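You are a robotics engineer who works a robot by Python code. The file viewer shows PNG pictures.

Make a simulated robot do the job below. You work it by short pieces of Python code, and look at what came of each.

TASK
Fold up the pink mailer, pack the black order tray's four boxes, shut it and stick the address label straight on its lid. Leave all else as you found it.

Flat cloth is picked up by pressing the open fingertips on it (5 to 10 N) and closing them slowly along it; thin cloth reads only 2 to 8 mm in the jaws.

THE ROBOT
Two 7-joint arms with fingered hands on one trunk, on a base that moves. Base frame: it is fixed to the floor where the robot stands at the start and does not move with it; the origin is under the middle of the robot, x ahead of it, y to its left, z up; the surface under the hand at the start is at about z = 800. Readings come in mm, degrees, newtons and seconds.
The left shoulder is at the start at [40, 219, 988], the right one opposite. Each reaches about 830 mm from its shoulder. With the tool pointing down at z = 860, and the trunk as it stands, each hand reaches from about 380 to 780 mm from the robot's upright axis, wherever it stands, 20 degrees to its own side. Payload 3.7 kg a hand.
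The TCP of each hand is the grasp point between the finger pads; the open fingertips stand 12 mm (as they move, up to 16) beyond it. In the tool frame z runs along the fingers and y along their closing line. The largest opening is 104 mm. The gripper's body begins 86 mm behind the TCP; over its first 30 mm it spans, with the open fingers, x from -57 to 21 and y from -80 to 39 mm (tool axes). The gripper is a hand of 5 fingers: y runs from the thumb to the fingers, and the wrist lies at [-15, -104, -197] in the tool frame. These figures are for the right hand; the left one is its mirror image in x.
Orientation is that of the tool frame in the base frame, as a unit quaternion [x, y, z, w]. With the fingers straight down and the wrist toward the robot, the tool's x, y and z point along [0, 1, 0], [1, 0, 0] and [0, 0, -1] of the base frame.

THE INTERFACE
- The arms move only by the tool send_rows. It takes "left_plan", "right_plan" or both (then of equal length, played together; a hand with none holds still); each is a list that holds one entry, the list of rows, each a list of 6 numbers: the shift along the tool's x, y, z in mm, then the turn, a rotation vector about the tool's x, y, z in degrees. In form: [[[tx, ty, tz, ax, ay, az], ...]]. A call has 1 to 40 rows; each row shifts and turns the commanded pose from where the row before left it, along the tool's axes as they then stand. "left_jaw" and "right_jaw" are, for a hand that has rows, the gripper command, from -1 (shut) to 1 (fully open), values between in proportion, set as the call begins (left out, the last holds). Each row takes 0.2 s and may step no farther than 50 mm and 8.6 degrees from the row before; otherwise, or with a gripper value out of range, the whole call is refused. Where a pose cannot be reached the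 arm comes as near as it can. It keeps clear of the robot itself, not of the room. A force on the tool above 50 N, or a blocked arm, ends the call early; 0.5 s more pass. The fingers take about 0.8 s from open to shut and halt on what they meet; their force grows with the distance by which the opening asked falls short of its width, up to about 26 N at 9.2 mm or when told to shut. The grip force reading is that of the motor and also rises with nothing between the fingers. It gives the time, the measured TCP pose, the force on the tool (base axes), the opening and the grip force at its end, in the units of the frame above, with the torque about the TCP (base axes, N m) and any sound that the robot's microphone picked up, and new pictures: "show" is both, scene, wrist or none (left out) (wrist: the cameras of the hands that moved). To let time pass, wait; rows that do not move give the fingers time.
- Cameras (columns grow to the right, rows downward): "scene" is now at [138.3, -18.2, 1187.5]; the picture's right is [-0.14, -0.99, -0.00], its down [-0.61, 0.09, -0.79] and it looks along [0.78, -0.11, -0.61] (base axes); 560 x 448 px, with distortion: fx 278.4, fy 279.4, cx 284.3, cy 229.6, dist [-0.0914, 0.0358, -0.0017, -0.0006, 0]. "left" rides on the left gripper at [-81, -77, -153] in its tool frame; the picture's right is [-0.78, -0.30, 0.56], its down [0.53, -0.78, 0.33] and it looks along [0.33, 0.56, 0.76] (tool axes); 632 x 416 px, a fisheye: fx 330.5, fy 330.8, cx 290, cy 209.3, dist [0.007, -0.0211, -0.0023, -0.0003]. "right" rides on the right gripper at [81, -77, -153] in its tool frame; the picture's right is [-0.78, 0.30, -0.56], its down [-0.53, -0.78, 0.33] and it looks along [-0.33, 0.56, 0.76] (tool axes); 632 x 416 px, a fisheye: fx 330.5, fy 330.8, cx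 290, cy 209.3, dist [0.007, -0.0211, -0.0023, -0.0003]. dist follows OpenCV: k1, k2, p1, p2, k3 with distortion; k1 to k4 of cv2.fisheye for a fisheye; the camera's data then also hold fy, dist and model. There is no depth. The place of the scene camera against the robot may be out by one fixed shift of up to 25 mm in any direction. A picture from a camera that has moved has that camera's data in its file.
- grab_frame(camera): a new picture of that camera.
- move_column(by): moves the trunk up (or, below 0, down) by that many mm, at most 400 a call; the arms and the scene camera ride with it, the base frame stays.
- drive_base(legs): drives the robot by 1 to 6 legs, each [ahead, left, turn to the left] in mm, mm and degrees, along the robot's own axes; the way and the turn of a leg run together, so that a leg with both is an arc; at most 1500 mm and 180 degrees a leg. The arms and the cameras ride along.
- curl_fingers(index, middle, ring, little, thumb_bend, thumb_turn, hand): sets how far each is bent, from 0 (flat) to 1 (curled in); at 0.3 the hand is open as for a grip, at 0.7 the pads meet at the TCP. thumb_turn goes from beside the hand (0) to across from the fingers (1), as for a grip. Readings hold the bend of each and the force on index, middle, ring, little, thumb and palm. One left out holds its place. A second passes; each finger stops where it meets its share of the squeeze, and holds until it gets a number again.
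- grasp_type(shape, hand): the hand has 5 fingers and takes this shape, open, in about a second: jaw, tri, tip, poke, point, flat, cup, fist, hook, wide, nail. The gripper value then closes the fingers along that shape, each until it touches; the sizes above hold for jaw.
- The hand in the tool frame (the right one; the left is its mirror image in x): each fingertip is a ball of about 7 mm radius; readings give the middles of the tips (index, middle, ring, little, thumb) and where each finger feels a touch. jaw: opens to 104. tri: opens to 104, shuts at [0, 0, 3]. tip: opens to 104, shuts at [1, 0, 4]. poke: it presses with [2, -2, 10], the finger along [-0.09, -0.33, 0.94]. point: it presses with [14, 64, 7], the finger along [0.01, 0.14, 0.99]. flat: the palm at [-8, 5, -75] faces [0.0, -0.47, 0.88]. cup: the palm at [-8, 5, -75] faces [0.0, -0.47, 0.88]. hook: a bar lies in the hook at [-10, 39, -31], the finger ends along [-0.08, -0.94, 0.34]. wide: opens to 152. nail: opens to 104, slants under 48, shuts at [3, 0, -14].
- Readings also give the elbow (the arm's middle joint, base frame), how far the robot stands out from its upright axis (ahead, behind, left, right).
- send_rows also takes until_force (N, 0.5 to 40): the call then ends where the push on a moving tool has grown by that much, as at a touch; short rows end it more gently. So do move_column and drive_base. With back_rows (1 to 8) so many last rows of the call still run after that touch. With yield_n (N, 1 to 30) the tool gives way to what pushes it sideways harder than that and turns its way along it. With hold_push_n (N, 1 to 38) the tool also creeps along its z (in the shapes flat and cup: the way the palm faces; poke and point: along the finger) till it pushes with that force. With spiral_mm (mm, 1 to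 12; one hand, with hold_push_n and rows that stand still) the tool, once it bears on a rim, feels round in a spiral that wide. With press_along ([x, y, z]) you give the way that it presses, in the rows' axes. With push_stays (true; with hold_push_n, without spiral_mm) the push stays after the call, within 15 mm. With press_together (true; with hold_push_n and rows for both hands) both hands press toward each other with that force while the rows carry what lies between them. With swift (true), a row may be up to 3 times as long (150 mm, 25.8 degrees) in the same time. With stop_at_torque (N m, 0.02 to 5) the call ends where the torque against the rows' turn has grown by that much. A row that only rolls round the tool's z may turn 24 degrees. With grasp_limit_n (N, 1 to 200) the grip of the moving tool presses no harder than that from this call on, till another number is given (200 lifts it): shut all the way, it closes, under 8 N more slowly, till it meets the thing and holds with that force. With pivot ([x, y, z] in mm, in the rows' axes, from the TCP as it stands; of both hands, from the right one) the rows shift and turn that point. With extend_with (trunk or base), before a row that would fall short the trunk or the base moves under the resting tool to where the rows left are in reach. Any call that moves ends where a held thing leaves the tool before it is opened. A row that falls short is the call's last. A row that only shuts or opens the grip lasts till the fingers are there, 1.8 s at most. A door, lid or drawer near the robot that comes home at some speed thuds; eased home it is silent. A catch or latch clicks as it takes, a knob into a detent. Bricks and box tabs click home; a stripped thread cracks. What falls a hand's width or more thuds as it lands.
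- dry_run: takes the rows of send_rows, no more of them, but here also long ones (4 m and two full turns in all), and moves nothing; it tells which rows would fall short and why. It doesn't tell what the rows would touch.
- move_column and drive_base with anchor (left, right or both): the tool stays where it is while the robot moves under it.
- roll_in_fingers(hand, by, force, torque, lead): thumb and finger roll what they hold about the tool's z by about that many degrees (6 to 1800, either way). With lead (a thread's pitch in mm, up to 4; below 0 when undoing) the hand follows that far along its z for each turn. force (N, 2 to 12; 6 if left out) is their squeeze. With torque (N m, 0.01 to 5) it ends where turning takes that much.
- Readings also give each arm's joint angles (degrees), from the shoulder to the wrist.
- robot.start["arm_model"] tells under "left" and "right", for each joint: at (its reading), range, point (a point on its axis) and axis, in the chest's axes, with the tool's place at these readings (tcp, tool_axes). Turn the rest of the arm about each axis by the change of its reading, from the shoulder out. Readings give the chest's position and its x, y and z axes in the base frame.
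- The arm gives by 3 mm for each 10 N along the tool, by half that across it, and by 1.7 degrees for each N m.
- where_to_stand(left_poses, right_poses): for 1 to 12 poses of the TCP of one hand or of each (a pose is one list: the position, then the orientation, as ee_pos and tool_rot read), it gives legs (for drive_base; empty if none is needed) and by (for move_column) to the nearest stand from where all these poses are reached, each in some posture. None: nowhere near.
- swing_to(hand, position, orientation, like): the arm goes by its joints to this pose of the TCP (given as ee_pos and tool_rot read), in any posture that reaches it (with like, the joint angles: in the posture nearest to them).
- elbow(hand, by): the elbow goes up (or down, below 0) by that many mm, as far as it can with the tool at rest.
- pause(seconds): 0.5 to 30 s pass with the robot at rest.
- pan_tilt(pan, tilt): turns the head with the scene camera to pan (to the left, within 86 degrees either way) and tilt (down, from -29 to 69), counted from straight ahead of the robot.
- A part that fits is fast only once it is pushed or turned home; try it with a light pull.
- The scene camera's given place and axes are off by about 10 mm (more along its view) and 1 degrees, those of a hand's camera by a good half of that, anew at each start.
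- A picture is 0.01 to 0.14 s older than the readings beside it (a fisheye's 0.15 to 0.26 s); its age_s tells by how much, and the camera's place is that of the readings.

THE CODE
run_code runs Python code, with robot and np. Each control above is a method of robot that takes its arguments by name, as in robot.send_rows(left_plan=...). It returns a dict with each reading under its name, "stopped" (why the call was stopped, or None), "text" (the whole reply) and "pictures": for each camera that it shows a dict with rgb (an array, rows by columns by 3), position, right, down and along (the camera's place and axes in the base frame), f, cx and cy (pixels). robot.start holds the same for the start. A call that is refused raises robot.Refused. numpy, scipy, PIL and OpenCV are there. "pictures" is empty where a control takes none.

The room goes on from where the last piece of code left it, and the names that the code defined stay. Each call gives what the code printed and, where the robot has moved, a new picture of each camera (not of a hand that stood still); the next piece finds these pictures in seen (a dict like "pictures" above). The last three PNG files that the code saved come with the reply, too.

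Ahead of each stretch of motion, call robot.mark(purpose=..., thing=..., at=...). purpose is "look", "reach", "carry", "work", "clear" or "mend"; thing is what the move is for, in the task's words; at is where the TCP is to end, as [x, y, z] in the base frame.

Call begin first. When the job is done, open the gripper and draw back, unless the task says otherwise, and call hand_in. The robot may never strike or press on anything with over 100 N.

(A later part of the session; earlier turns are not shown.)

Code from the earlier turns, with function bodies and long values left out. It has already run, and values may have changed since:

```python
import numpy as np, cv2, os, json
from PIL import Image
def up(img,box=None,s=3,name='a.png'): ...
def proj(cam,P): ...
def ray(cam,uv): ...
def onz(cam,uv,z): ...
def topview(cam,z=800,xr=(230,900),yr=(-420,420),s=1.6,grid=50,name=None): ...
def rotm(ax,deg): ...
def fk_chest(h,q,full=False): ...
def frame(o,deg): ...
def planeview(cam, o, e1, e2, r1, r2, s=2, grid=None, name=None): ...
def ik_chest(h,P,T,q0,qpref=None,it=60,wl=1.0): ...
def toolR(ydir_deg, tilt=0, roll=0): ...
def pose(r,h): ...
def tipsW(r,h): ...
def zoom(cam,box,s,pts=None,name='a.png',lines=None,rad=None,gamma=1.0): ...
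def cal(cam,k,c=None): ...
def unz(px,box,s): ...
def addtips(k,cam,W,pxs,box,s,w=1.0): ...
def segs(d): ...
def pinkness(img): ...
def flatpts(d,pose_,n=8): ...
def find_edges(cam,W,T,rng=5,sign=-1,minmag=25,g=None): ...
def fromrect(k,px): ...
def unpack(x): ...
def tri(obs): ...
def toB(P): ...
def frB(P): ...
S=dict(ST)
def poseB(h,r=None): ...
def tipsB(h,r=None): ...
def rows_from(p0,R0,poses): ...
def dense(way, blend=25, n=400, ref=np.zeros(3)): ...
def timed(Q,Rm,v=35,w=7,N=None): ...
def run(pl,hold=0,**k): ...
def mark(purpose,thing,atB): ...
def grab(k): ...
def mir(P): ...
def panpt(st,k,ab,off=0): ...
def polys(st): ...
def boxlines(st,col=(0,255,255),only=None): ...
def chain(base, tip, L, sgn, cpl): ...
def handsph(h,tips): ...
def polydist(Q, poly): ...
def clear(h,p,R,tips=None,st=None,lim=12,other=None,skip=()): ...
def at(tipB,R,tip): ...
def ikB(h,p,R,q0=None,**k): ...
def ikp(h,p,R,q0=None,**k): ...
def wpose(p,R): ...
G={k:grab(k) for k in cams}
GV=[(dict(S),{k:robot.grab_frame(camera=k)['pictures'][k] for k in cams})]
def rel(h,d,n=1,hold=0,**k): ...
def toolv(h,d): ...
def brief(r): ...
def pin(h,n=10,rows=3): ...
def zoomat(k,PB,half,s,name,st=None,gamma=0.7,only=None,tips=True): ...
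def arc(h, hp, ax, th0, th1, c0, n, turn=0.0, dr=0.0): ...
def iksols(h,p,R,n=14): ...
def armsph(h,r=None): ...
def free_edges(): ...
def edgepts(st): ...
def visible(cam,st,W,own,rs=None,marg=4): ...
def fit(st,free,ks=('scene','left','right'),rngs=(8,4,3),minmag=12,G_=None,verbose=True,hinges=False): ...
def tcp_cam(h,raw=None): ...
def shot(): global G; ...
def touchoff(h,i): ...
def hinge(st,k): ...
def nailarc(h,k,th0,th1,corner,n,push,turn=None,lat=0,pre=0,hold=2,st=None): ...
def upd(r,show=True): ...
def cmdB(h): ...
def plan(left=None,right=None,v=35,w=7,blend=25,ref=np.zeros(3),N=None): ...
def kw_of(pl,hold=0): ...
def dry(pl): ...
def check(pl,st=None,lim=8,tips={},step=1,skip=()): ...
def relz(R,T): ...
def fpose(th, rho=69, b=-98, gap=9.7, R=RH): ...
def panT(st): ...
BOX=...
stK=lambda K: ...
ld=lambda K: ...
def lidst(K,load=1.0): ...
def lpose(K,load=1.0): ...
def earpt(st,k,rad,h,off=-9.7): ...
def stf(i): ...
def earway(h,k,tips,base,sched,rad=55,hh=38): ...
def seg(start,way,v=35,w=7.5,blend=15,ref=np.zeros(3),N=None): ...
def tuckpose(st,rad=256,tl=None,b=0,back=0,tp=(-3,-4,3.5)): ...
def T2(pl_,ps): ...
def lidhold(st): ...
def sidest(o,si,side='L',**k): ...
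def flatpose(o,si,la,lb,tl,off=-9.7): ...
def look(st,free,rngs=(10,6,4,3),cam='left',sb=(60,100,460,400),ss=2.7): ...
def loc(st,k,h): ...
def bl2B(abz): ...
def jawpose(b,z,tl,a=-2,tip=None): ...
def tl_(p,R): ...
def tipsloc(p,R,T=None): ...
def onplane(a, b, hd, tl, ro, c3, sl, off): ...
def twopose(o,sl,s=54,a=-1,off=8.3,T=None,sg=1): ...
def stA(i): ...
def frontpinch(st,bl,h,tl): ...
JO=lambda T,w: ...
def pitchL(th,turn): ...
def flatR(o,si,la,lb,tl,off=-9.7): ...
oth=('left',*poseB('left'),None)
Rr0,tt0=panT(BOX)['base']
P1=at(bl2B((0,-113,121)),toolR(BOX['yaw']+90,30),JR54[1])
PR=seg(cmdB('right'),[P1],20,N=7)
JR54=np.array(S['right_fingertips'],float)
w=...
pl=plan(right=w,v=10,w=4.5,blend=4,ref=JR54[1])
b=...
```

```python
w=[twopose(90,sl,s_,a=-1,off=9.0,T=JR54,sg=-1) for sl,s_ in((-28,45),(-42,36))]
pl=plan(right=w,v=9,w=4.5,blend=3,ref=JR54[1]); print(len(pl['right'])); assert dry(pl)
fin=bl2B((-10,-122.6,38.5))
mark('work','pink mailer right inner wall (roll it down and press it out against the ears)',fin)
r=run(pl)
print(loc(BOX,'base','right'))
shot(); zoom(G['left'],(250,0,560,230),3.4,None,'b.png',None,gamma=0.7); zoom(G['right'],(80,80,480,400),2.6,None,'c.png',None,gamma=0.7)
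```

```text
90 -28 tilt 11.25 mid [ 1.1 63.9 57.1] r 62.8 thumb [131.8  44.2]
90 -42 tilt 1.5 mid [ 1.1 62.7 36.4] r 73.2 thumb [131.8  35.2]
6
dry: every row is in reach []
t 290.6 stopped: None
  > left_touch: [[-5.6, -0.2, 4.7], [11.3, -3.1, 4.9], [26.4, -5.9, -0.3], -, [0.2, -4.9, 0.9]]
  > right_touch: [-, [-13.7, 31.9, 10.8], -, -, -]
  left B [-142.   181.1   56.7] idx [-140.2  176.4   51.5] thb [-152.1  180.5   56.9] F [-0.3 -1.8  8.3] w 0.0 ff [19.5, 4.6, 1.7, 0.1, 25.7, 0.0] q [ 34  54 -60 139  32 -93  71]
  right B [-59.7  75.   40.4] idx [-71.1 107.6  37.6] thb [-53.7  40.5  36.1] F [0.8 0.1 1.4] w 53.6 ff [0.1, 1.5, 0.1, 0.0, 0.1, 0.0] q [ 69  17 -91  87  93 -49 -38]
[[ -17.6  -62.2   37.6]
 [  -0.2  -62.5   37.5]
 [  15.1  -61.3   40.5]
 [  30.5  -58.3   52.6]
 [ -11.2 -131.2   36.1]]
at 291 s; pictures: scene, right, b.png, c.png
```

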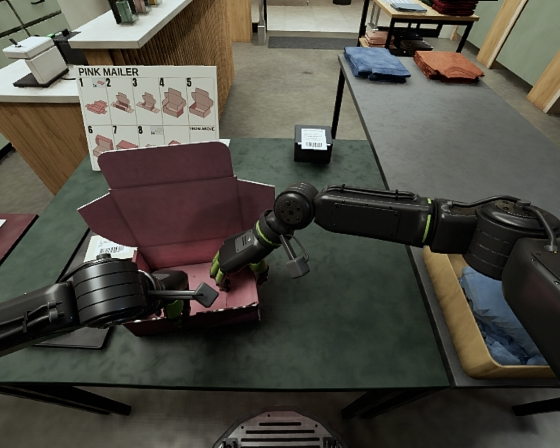

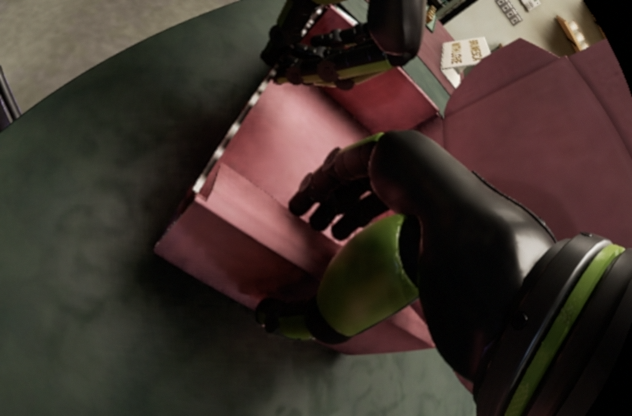

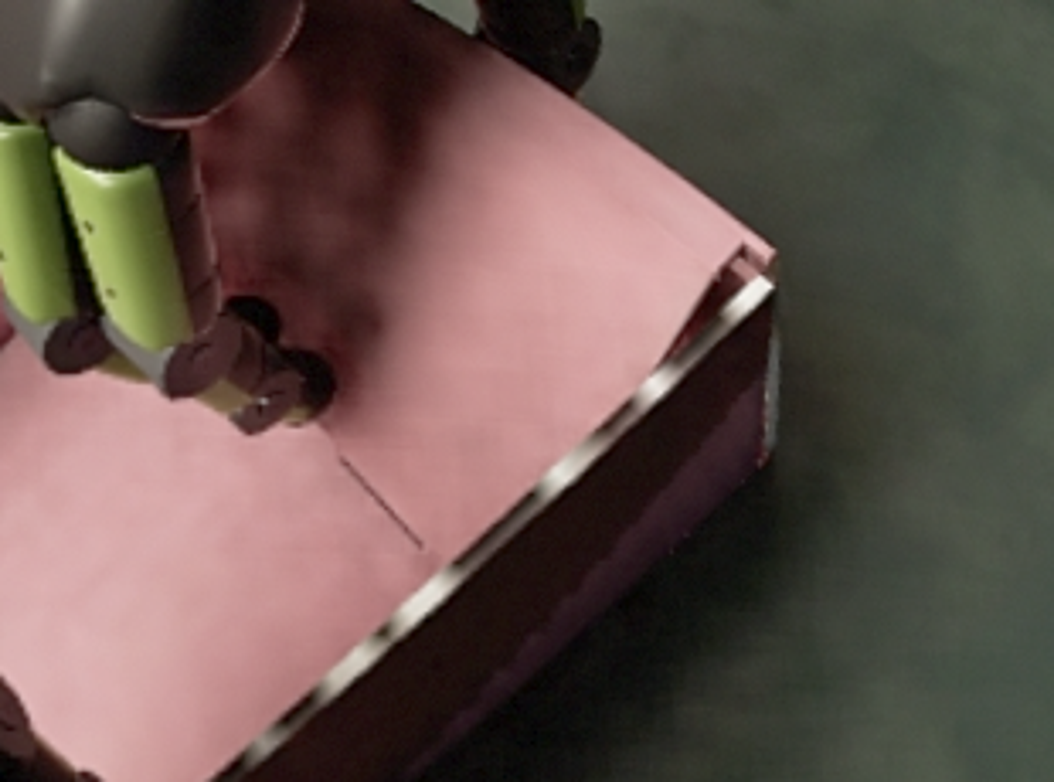

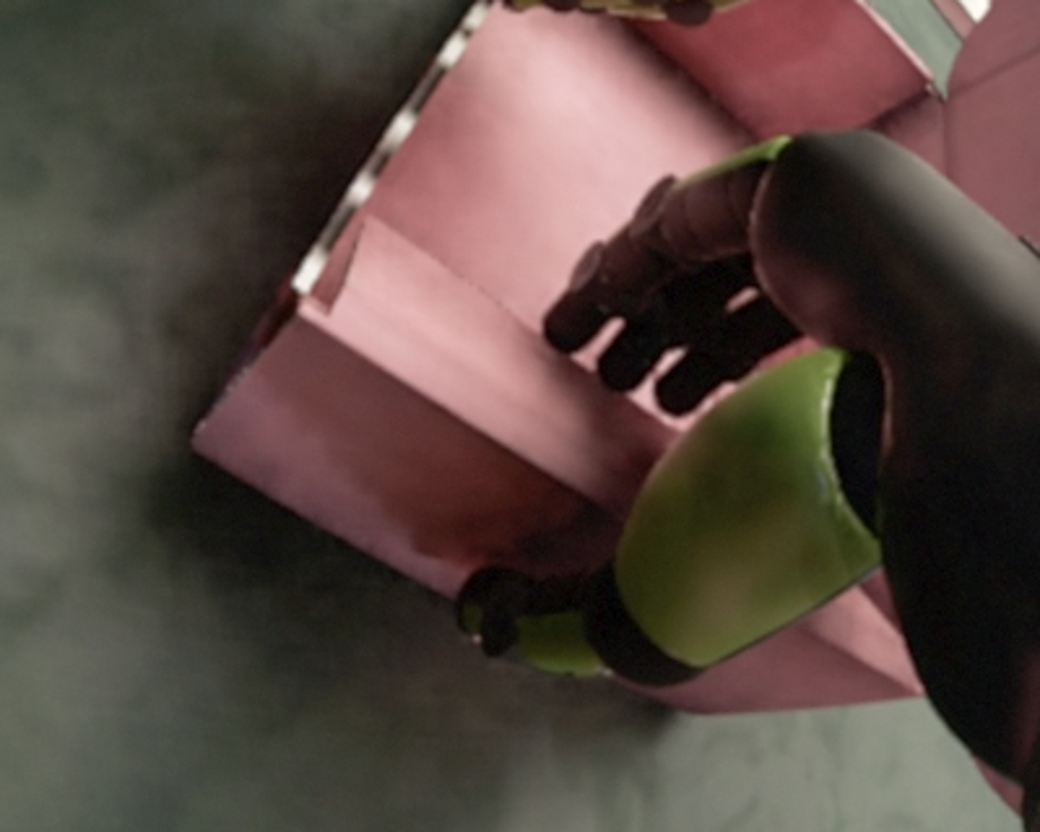

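```python
p,R=cmdB('right'); print(np.round((p-tt0)@Rr0,1))
d=Rr0@np.array([0,-24.5,0])
w=[(p+d*f,R) for f in (0.3,0.6,0.85,1.0)]
r=run({'right':w,'cmd':True},hold=5,right_jaw=-1)
print(S['right_bend'],loc(BOX,'base','right'))
shot(); zoom(G['left'],(250,0,560,230),3.4,None,'b.png',None,gamma=0.7); zoom(G['right'],(80,80,480,400),2.6,None,'c.png',None,gamma=0.7)
```

```text
[-11.6 -96.2  40.4]
t 292.9 stopped: None
  > left_mean force: [-0.36, -1.83, 9.42]
  > left_touch: [[-6.7, 0.0, 4.9], [10.8, -2.9, 4.2], [26.8, -6.0, 1.0], -, [-0.1, -5.1, 1.0]]
  > right_mean force: [-0.08, 2.48, 0.68]
  > right_touch: [-, [-10.6, 29.7, 6.3], [-27.9, 28.2, 2.9], -, -]
  left B [-142.1  181.    56.7] idx [-140.3  176.3   51.5] thb [-152.2  180.5   56.9] F [ 1.4 -2.1  8.8] w 0.0 ff [19.6, 4.7, 1.6, 0.1, 25.5, 0.1] q [ 34  54 -60 139  32 -93  71]
  right B [-54.1  52.1  40.4] idx [-65.9  86.2  37.6] thb [-52.3  37.9  37.3] F [-0.9  2.2  0.4] w 37.3 ff [0.1, 1.0, 0.9, 0.2, 0.1, 0.1] q [ 69  21 -90  88  95 -50 -41]
[0.47, 0.48, 0.5, 0.57, 0.65, 1.0] [[ -15.9  -84.1   37.6]
 [   1.   -83.8   38. ]
 [  18.2  -86.4   41.1]
 [  32.6  -93.1   52. ]
 [ -10.3 -134.    37.3]]
at 293 s; pictures: scene, right, b.png, c.png
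```

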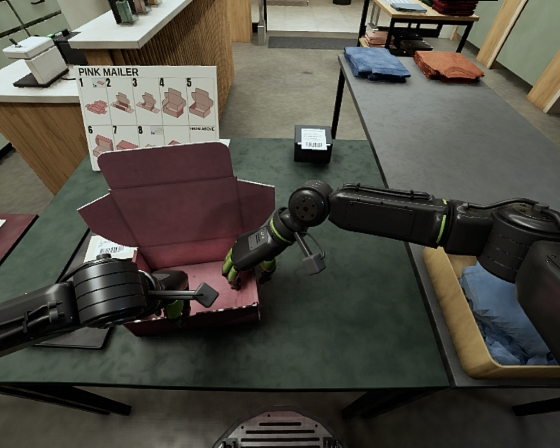

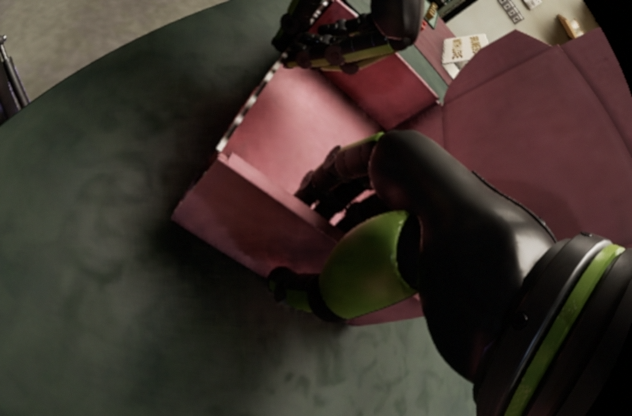

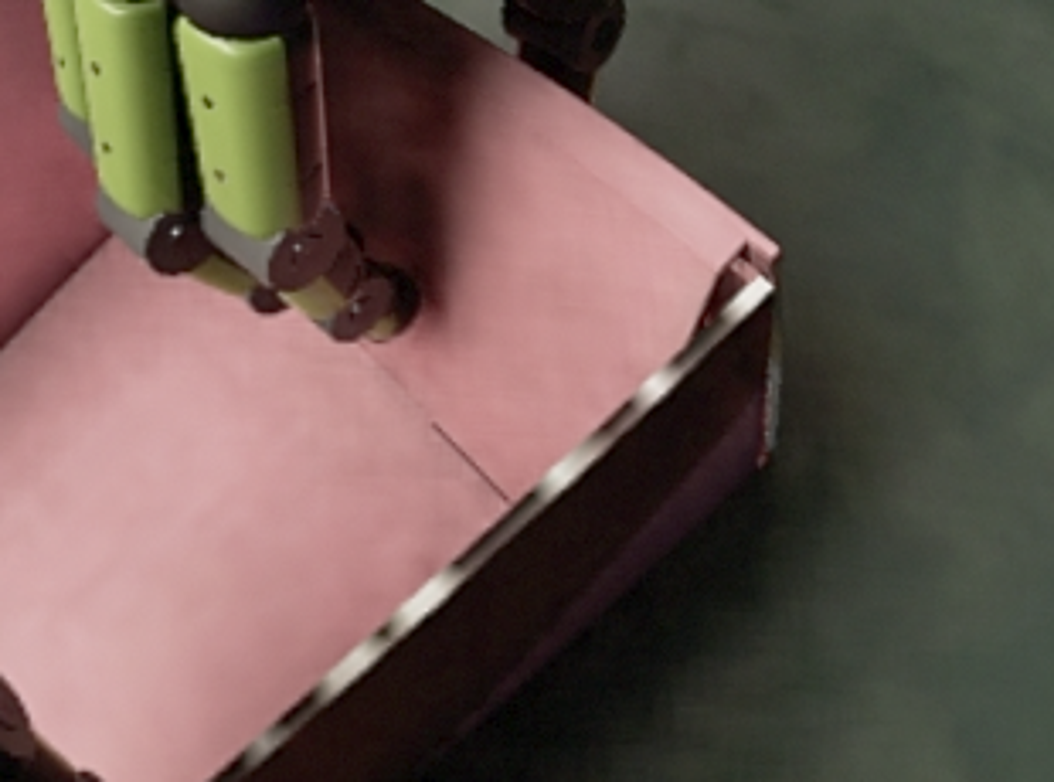

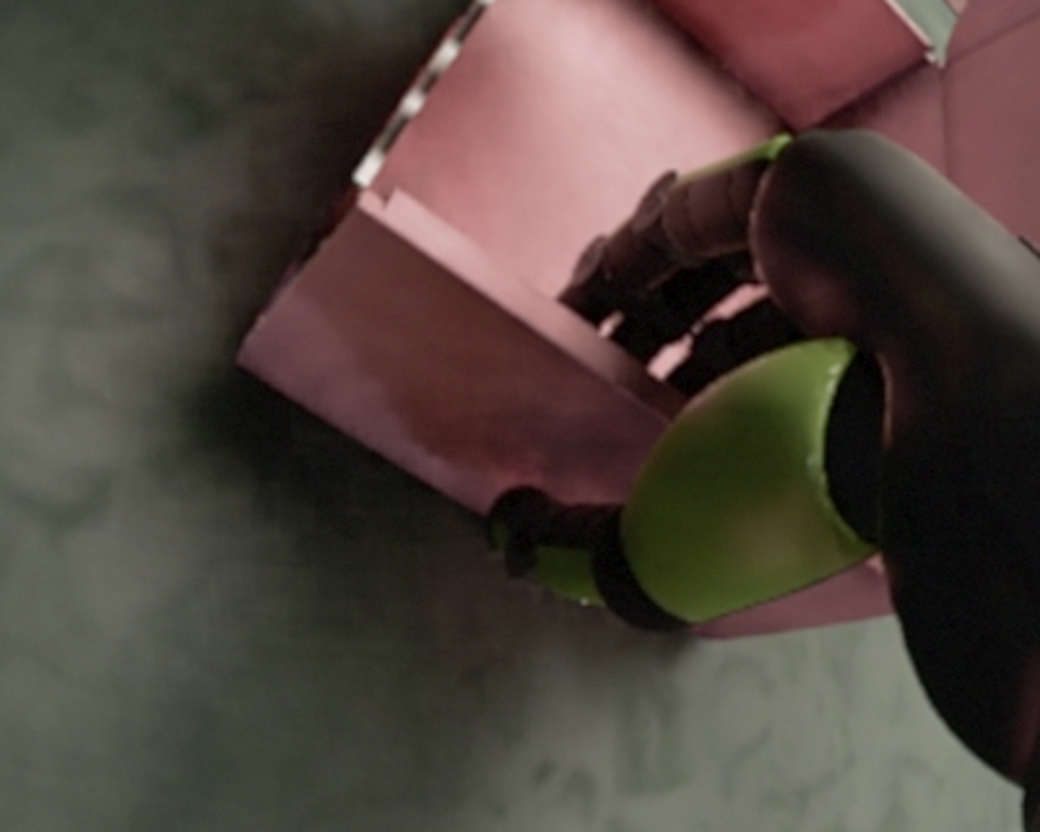

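```python
r=upd(robot.pause(seconds=2.0))
print(S['right_bend'],loc(BOX,'base','right'))
```

```text
t 295.3 stopped: None
  > left_mean force: [-0.25, 0.79, 8.78]
  > left_touch: [[-5.9, 0.3, 5.6], [11.8, -2.9, 4.2], [26.4, -6.6, 1.4], -, [0.6, -5.2, 0.0]]
  > right_mean force: [0.37, -2.55, 0.12]
  > right_touch: [[6.6, 25.4, 4.8], [-11.1, 24.6, 3.9], [-27.6, 24.0, 1.4], -, [0.0, 1.7, 0.6]]
  left B [-141.7  181.6   56.5] idx [-139.9  177.    51.3] thb [-151.8  181.    56.6] F [-0.2  1.8  8.8] w 0.0 ff [19.8, 4.7, 1.6, 0.1, 25.7, 0.0] q [ 34  55 -60 139  32 -93  71]
  right B [-54.   47.3  38. ] idx [-64.8  75.   34.8] thb [-53.2  46.6  36.7] F [ 1.3 -2.8 -0.1] w 26.2 ff [8.6, 4.3, 2.2, 0.0, 19.5, 0.0] q [ 68  21 -90  88  94 -50 -41]
[0.53, 0.53, 0.54, 0.54, 0.73, 1.0] [[-1.660e+01 -9.540e+01  3.480e+01]
 [ 1.000e-01 -9.440e+01  3.580e+01]
 [ 1.770e+01 -9.550e+01  3.870e+01]
 [ 3.200e+01 -9.360e+01  5.010e+01]
 [-9.800e+00 -1.253e+02  3.670e+01]]
at 295 s; pictures: scene, right
```

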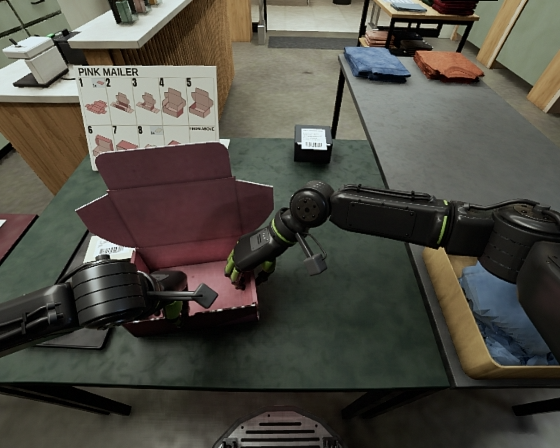

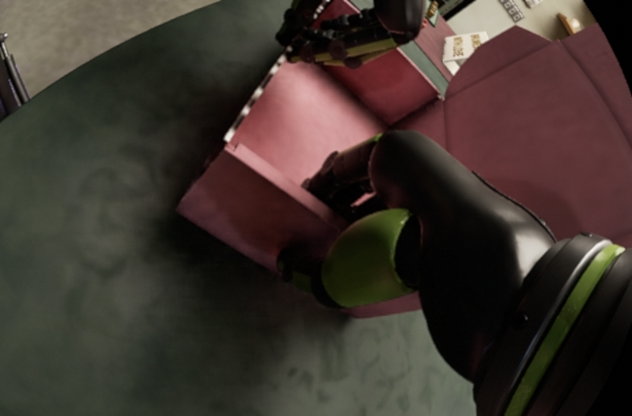

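```python
shot(); zoom(G['left'],(300,0,560,200),4,None,'b.png',None,gamma=0.7)
p,R=cmdB('right'); piv=np.array([0,3,2.]); c=p+R@piv
ax=Rr0@np.array([1.,0,0])
w=[at(c,rotm(ax,a_)@R,piv) for a_ in (4,8,12)]
print(np.round(tipsloc(*w[-1],np.array(S['right_fingertips'])),1))
mark('work','pink mailer right inner wall (press it out until the tabs click)',w[-1][0])
r=run({'right':w,'cmd':True},hold=3)
print(S['right_bend']); print(loc(BOX,'base','right'))
shot(); zoom(G['left'],(300,0,560,200),4,None,'c.png',None,gamma=0.7)
```

```text
[[-1.660e+01 -9.520e+01  4.020e+01]
 [ 1.000e-01 -9.450e+01  4.140e+01]
 [ 1.760e+01 -9.620e+01  4.400e+01]
 [ 3.200e+01 -9.680e+01  5.560e+01]
 [-9.900e+00 -1.249e+02  3.590e+01]]
t 297.0 stopped: None
  > left_mean force: [-0.31, 5.85, 9.46]
  > left_touch: [[-7.0, 0.1, 4.9], [10.8, -2.6, 4.2], [26.6, -5.8, 1.9], -, [0.4, -5.5, 1.3]]
  > right_mean force: [0.72, -8.05, -0.13]
  > right_touch: [[5.4, 17.9, 1.8], [-11.3, 18.0, 2.1], [-26.1, 18.7, -1.4], [-46.7, 26.8, -38.4], [0.0, 7.8, 1.7]]
  left B [-141.6  184.    56.9] idx [-139.4  177.4   52.6] thb [-151.7  183.4   57. ] F [-1.1  6.   9.5] w 0.0 ff [22.5, 3.4, 1.0, 0.1, 26.5, 0.0] q [ 34  55 -60 139  32 -93  71]
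  right B [-52.5  45.7  37. ] idx [-61.5  66.2  38.6] thb [-53.3  48.7  36.3] F [ 4.3 -8.1 -0.4] w 14.2 ff [7.8, 3.8, 2.4, 0.7, 23.2, 0.1] q [ 61  26 -83  87 104 -47 -56]
[0.59, 0.59, 0.58, 0.55, 0.71, 1.0]
[[ -14.8 -104.6   38.6]
 [   2.  -103.2   38.9]
 [  17.4 -103.    42.5]
 [  32.7 -100.7   55.3]
 [  -9.6 -123.2   36.3]]
at 297 s; pictures: scene, right, b.png, c.png
```

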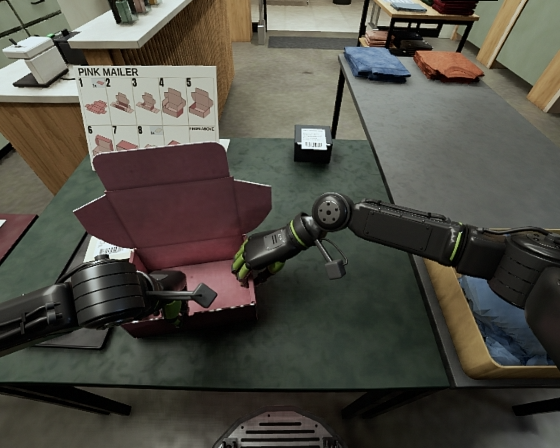

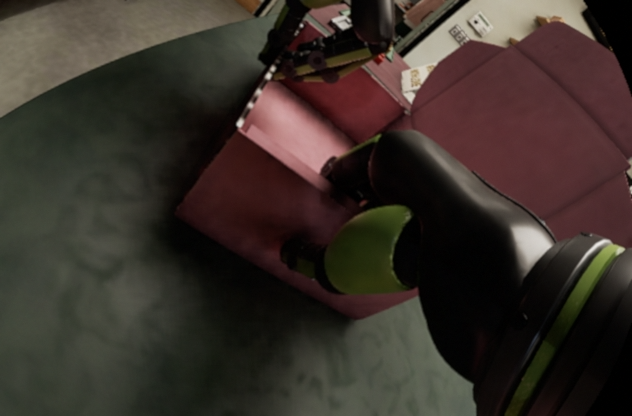

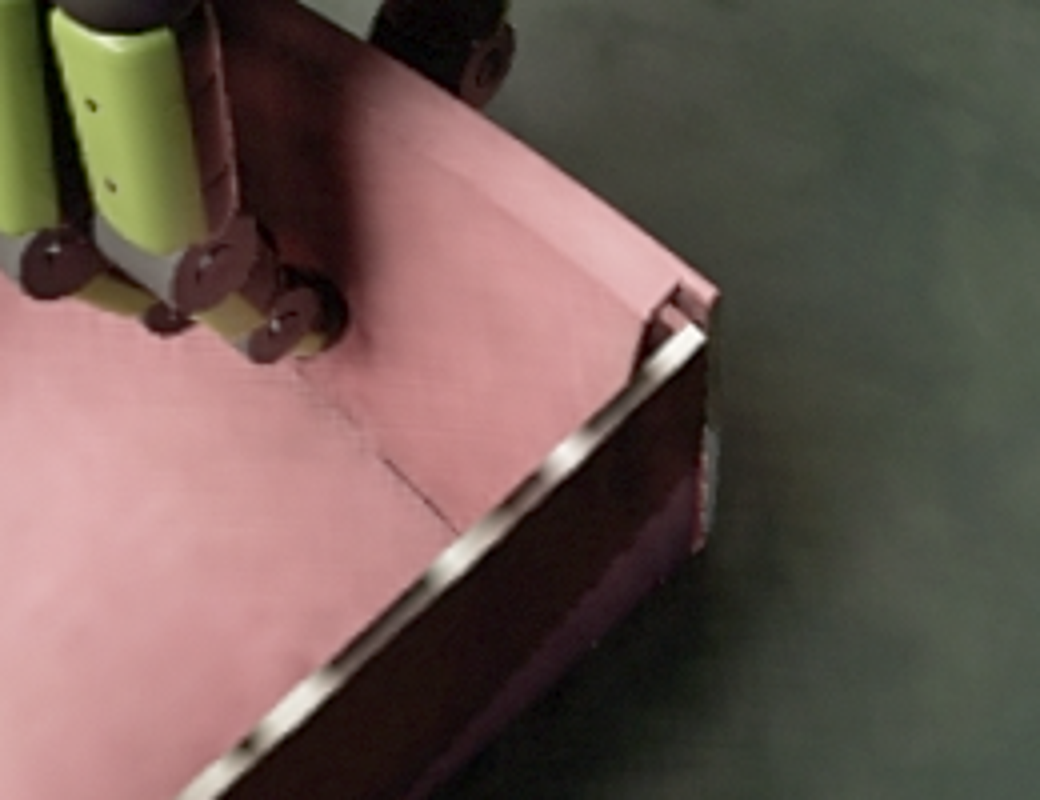

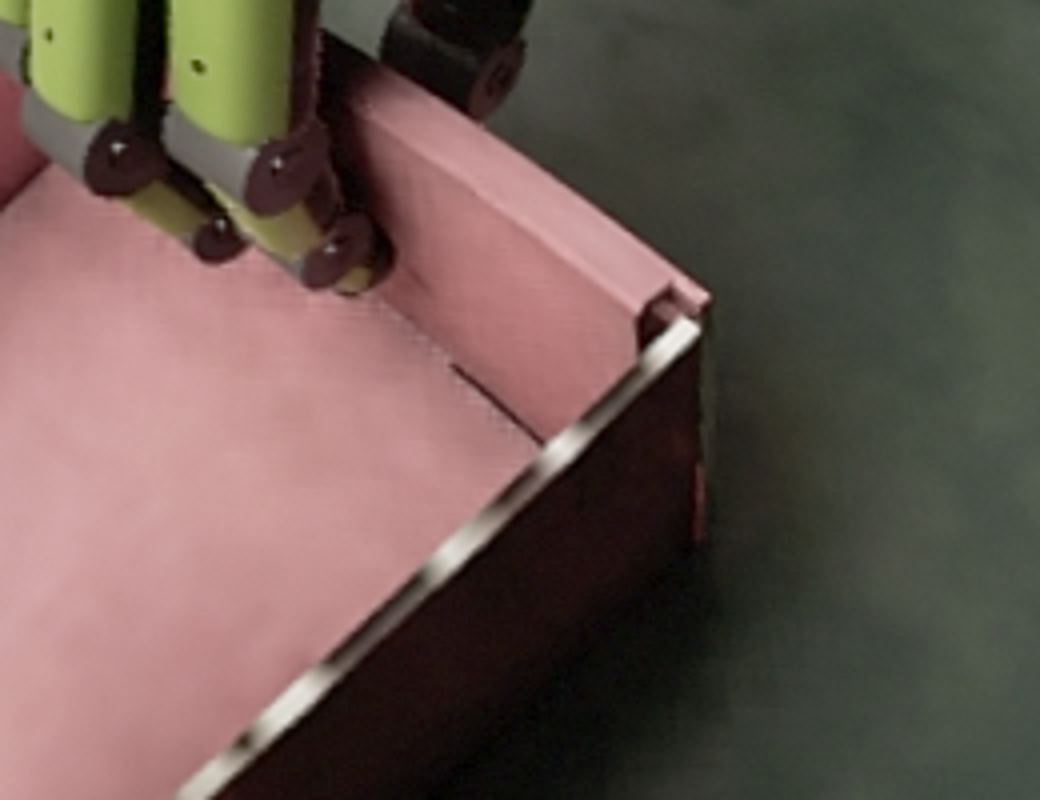

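```python
T_=np.array(S['right_fingertips']); piv=(T_[4]+T_[0])/2
pc,Rc=cmdB('right'); c=pc+Rc@piv
w=[at(c+Rr0@np.array([0,-db,0]),rotm(ax,-a_)@Rc,piv) for a_,db in ((3,2),(6,3.5),(9,4.5),(12,4.5),(15,4.5))]
mark('work','pink mailer right inner wall (press its top down)',w[-1][0])
r=run({'right':w,'cmd':True},hold=3,hold_push_n=12,press_along=toolv('right',[0,0,-1]))
print([l for l in r['text'].split('\n') if not l.startswith(('left_','right_'))][:3])
print(S['right_bend']); print(loc(BOX,'base','right'))
shot(); zoom(G['left'],(300,0,560,200),4,None,'c.png',None,gamma=0.7)
```

```text
t 298.7 stopped: None
  > left_mean force: [1.72, 4.7, 8.59]
  > left_touch: [[-6.7, 0.1, 5.0], [11.0, -2.6, 5.1], [27.3, -6.0, 0.7], -, [0.9, -4.6, -0.1]]
  > right_mean force: [-1.19, -4.08, 13.88]
  > right_touch: [[5.9, 17.0, 3.2], [-11.2, 16.8, 2.7], [-27.0, 17.9, -1.1], -, [0.3, 8.3, 1.7]]
  > heard: click, click
  left B [-141.9  183.9   56.9] idx [-139.3  178.3   52.4] thb [-152.   183.3   57. ] F [1.2 5.4 8.8] w 0.0 ff [21.4, 3.8, 1.5, 0.0, 24.9, 0.0] q [ 34  55 -60 139  32 -93  71]
  right B [-51.6  45.4  37.2] idx [-61.1  66.8  33.2] thb [-52.4  48.1  35.8] F [-0.3 -4.3 14.4] w 14.2 ff [9.3, 5.3, 2.5, 0.0, 21.3, 0.0] q [ 69  20 -90  88  92 -52 -39]
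['clock: 298.7', "right joints allow a turn about the tool's z of: [190.0, -140.0]", 'trunk travel left (down, up): [-435.0, 36.0]']
[0.6, 0.59, 0.59, 0.59, 0.7, 1.0]
[[ -14.3 -104.1   33.2]
 [   1.7 -105.2   33.9]
 [  18.7 -103.8   38. ]
 [  33.7 -102.4   48.4]
 [  -8.7 -123.9   35.8]]
at 299 s; pictures: scene, right, c.png
```

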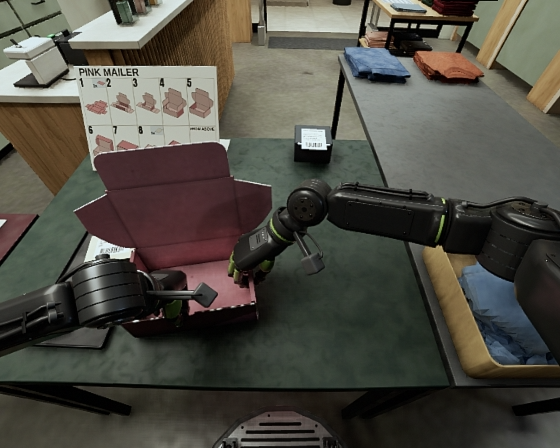

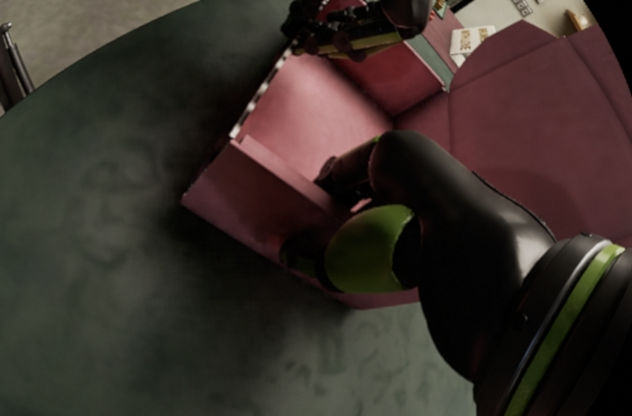

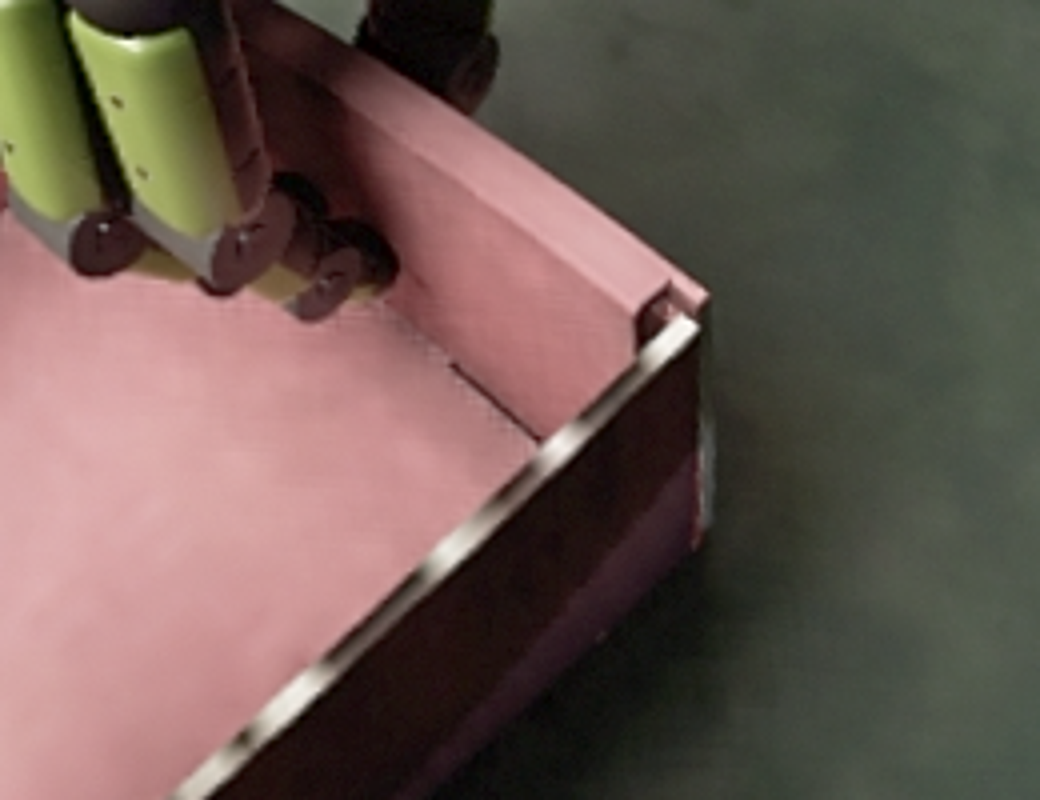

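```python
BOX.update(oR=90,sR=90,iR=90,eFR=90,eKR=90,y=176,x=-62)
IT0={'red':(165,410,10),'cream':(65,420,10),'blue':(-40,400,15),'green':(-130,470,10)}
for i,(S_,raw) in enumerate(GV):
    out=[]
    for k in ('left',):
        c=cal(raw[k],k)
        for n,P in IT0.items():
            uv=proj(c,frB(np.array(P,float)))[0]
            if 20<uv[0]<610 and 15<uv[1]<400: out.append((n,int(uv[0]),int(uv[1]),int(np.linalg.norm(frB(np.array(P,float))-c['position']))))
    if out: print(i,round(S_['clock']),out)
```

```text
29 138 [('red', 139, 233, 385), ('cream', 135, 318, 408)]
30 146 [('red', 114, 232, 373), ('cream', 111, 320, 397)]
31 146 [('red', 114, 232, 373), ('cream', 111, 320, 397)]
32 147 [('red', 109, 214, 388), ('cream', 104, 300, 407), ('blue', 113, 388, 423)]
33 149 [('red', 109, 214, 387), ('cream', 105, 301, 406), ('blue', 114, 389, 423)]
34 153 [('red', 108, 214, 387), ('cream', 104, 300, 406), ('blue', 114, 389, 423)]
35 156 [('red', 163, 148, 443), ('cream', 162, 223, 455), ('blue', 176, 301, 464), ('green', 158, 341, 555)]
36 159 [('red', 146, 106, 517), ('cream', 159, 171, 498), ('blue', 189, 237, 474), ('green', 182, 298, 540)]
37 164 [('red', 145, 186, 431), ('cream', 156, 263, 444), ('blue', 182, 339, 455), ('green', 171, 381, 549)]
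38 168 [('red', 59, 62, 546), ('cream', 76, 118, 503), ('blue', 109, 176, 451), ('green', 118, 252, 497)]
39 170 [('red', 27, 44, 541), ('cream', 41, 101, 493), ('blue', 72, 159, 436), ('green', 84, 240, 478)]
40 174 [('red', 185, 254, 466), ('cream', 212, 322, 444), ('blue', 259, 389, 420)]
44 193 [('red', 136, 364, 422), ('cream', 188, 354, 341), ('blue', 258, 300, 271), ('green', 395, 343, 230)]
45 201 [('red', 136, 363, 422), ('cream', 188, 354, 341), ('blue', 258, 300, 271), ('green', 395, 343, 230)]
46 203 [('red', 136, 363, 422), ('cream', 188, 354, 341), ('blue', 258, 300, 271), ('green', 395, 343, 230)]
47 205 [('red', 78, 362, 375), ('cream', 119, 345, 285), ('blue', 187, 265, 212), ('green', 356, 306, 141)]
48 207 [('cream', 132, 388, 237), ('blue', 218, 288, 165), ('green', 471, 323, 115)]
49 209 [('cream', 135, 394, 235), ('blue', 227, 293, 165), ('green', 479, 323, 112)]
50 211 [('cream', 134, 394, 234), ('blue', 227, 293, 164), ('green', 480, 323, 111)]
72 271 [('red', 94, 140, 516), ('cream', 97, 200, 460), ('blue', 114, 266, 394), ('green', 111, 357, 432)]
73 274 [('red', 95, 141, 517), ('cream', 98, 201, 461), ('blue', 115, 267, 394), ('green', 112, 357, 432)]
74 274 [('red', 95, 141, 517), ('cream', 98, 201, 461), ('blue', 115, 267, 394), ('green', 112, 357, 432)]
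75 276 [('red', 79, 142, 492), ('cream', 98, 207, 451), ('blue', 137, 274, 404), ('green', 147, 355, 457)]
76 278 [('red', 80, 144, 492), ('cream', 99, 209, 452), ('blue', 138, 276, 405), ('green', 148, 356, 458)]
77 282 [('red', 95, 141, 516), ('cream', 99, 202, 462), ('blue', 116, 268, 396), ('green', 114, 358, 435)]
78 285 [('red', 95, 141, 516), ('cream', 99, 201, 461), ('blue', 116, 268, 396), ('green', 114, 357, 435)]
79 287 [('red', 96, 141, 516), ('cream', 99, 201, 461), ('blue', 117, 268, 396), ('green', 115, 357, 434)]
80 289 [('red', 95, 142, 515), ('cream', 98, 202, 460), ('blue', 116, 269, 395), ('green', 114, 359, 434)]
81 291 [('red', 94, 142, 515), ('cream', 97, 202, 460), ('blue', 115, 269, 395), ('green', 113, 359, 434)]
82 293 [('red', 94, 142, 515), ('cream', 97, 202, 460), ('blue', 115, 269, 395), ('green', 113, 359, 434)]
83 295 [('red', 96, 140, 514), ('cream', 99, 200, 459), ('blue', 117, 267, 393), ('green', 114, 357, 432)]
84 297 [('red', 98, 137, 514), ('cream', 101, 198, 459), ('blue', 118, 265, 393), ('green', 115, 355, 432)]
85 299 [('red', 99, 138, 514), ('cream', 101, 199, 459), ('blue', 119, 266, 393), ('green', 116, 356, 432)]
at 299 s; pictures: none, as the robot has not moved
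```

```python
V={i:{k:cal(GV[i][1][k],k) for k in ('left','scene')} for i in (32,37,40,44,47,48,71,72)}
zoom(V[44]['left'],(60,230,480,416),3,None,'a.png',gamma=0.85)
zoom(V[37]['left'],(60,120,300,416),3.6,None,'b.png',gamma=0.85)
zoom(V[48]['left'],None,1.9,None,'c.png',gamma=0.85)
print([ (i,GV[i][0]['head pan, tilt'],np.round(GV[i][1]['scene']['position'])) for i in (0,5,10,15,20,25,32,44)])
```

```text
[(0, [0.1, 50.1], array([ 121.,  -25., 1374.])), (5, [0.1, 50.1], array([ 121.,  -24., 1374.])), (10, [0.1, 50.1], array([ 120.,  -25., 1374.])), (15, [0.1, 50.1], array([ 120.,  -25., 1374.])), (20, [0.1, 50.1], array([ 120.,  -24., 1373.])), (25, [0.1, 50.1], array([ 119.,  -26., 1372.])), (32, [0.1, 50.1], array([ 124.,  -26., 1375.])), (44, [0.1, 50.1], array([ 124.,  -23., 1376.]))]
at 299 s; pictures: a.png, b.png, c.png
```

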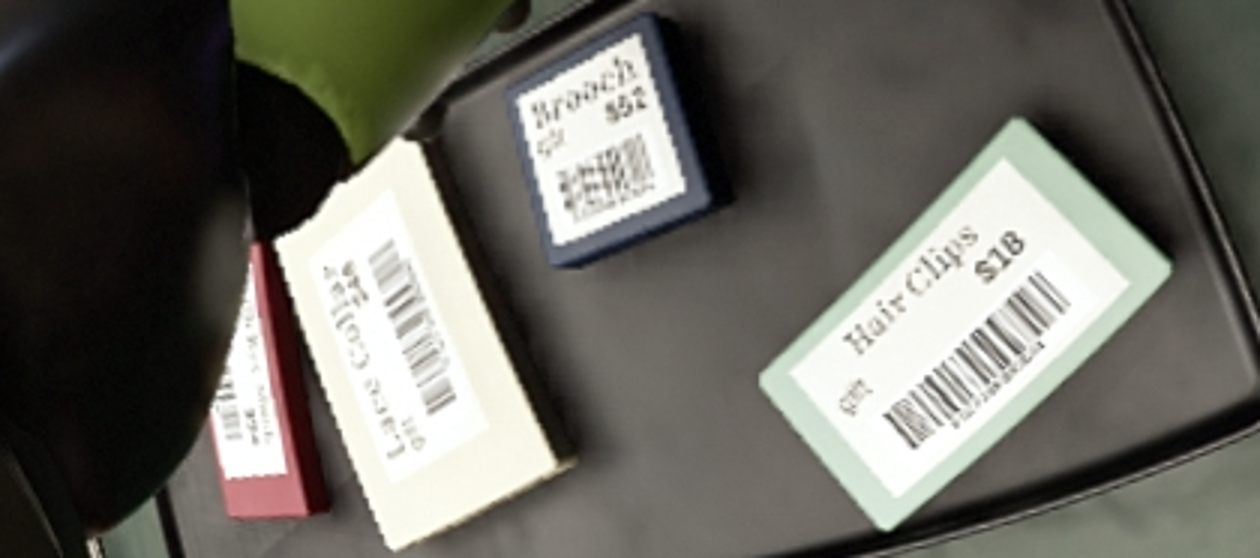

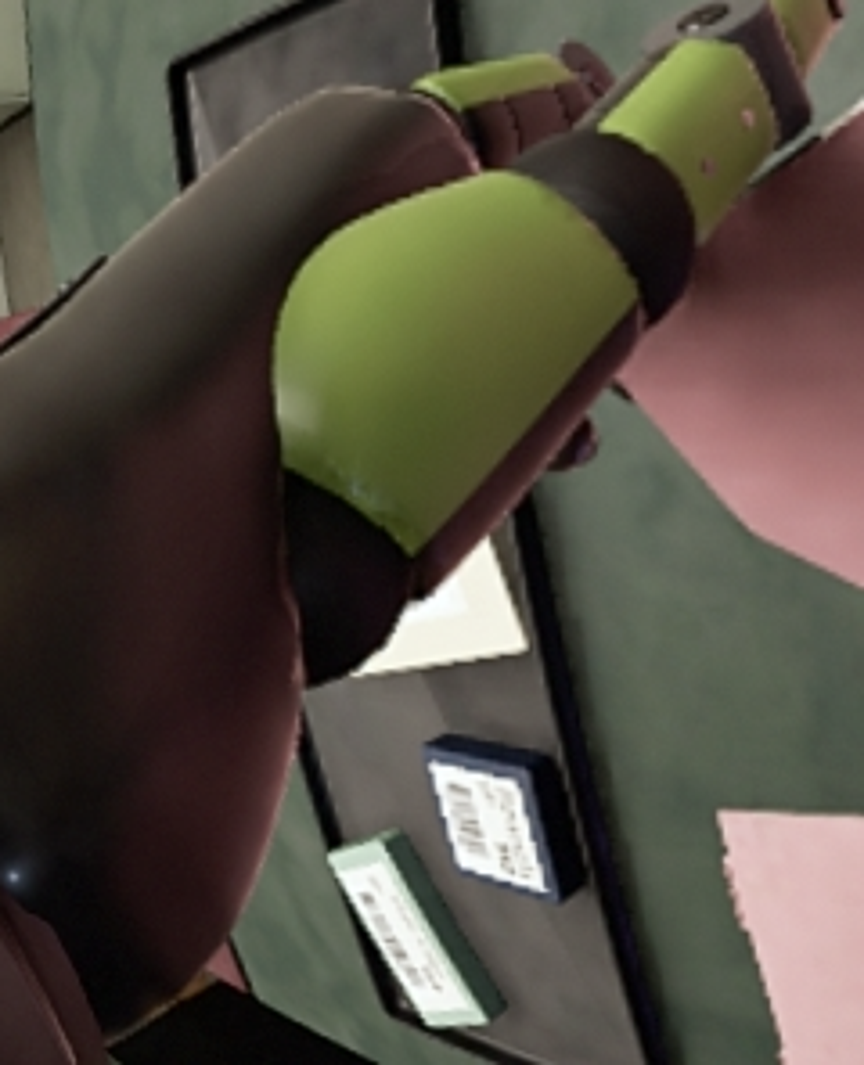

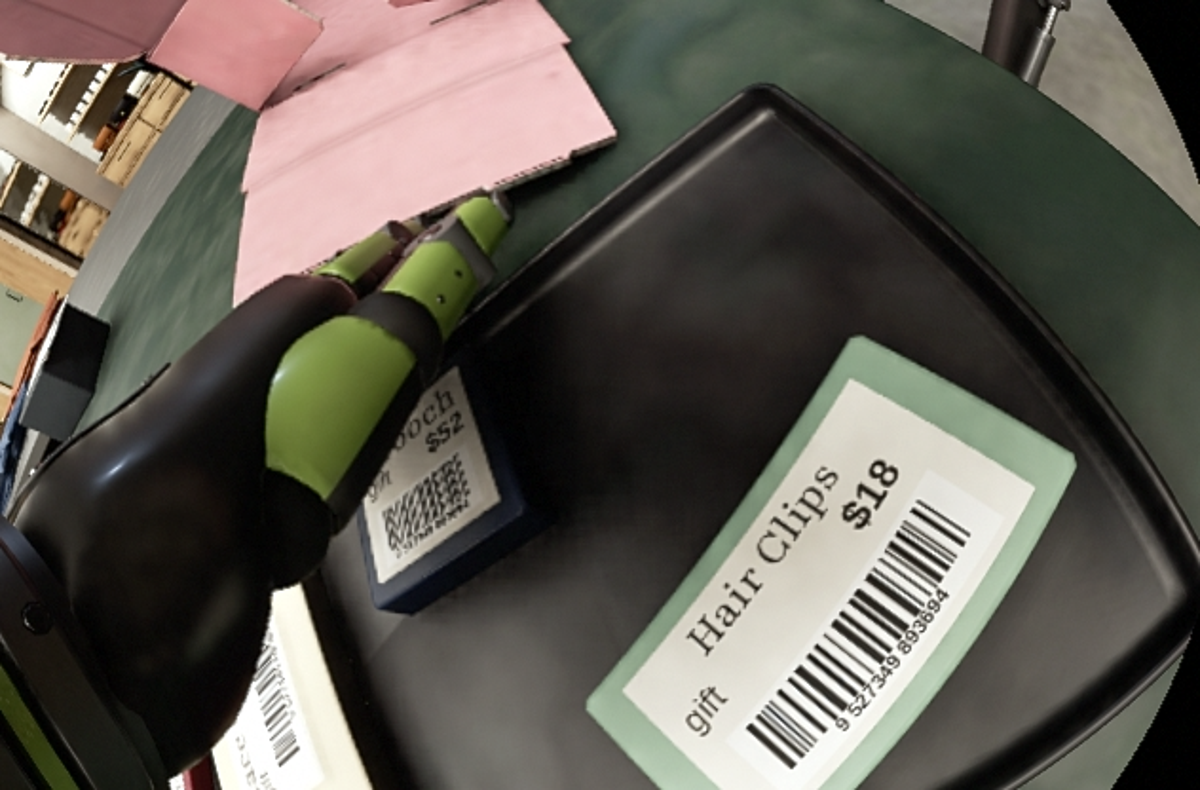

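```python
ims=[]
for i in (0,10,20,25,29,36,39,44,60,71,72):
    ims.append(np.array(Image.fromarray(GV[i][1]['scene']['rgb']).crop((0,170,180,360)).resize((360,380),Image.BICUBIC)))
    cv2.putText(ims[-1],str(i),(5,20),0,0.7,(255,255,0),2)
ims.append(ims[-1]*0)
Image.fromarray(np.vstack([np.hstack(ims[i*4:i*4+4]) for i in range(3)])).save('a.png')
ims=[]
for i in (29,32,35,36,38,39,40,47,71):
    ims.append(np.array(Image.fromarray(GV[i][1]['left']['rgb']).resize((474,312),Image.BICUBIC))); cv2.putText(ims[-1],str(i),(5,20),0,0.7,(255,255,0),2)
Image.fromarray(np.vstack([np.hstack(ims[i*3:i*3+3]) for i in range(3)])).save('b.png')
```

```text
at 299 s; pictures: a.png, b.png
```

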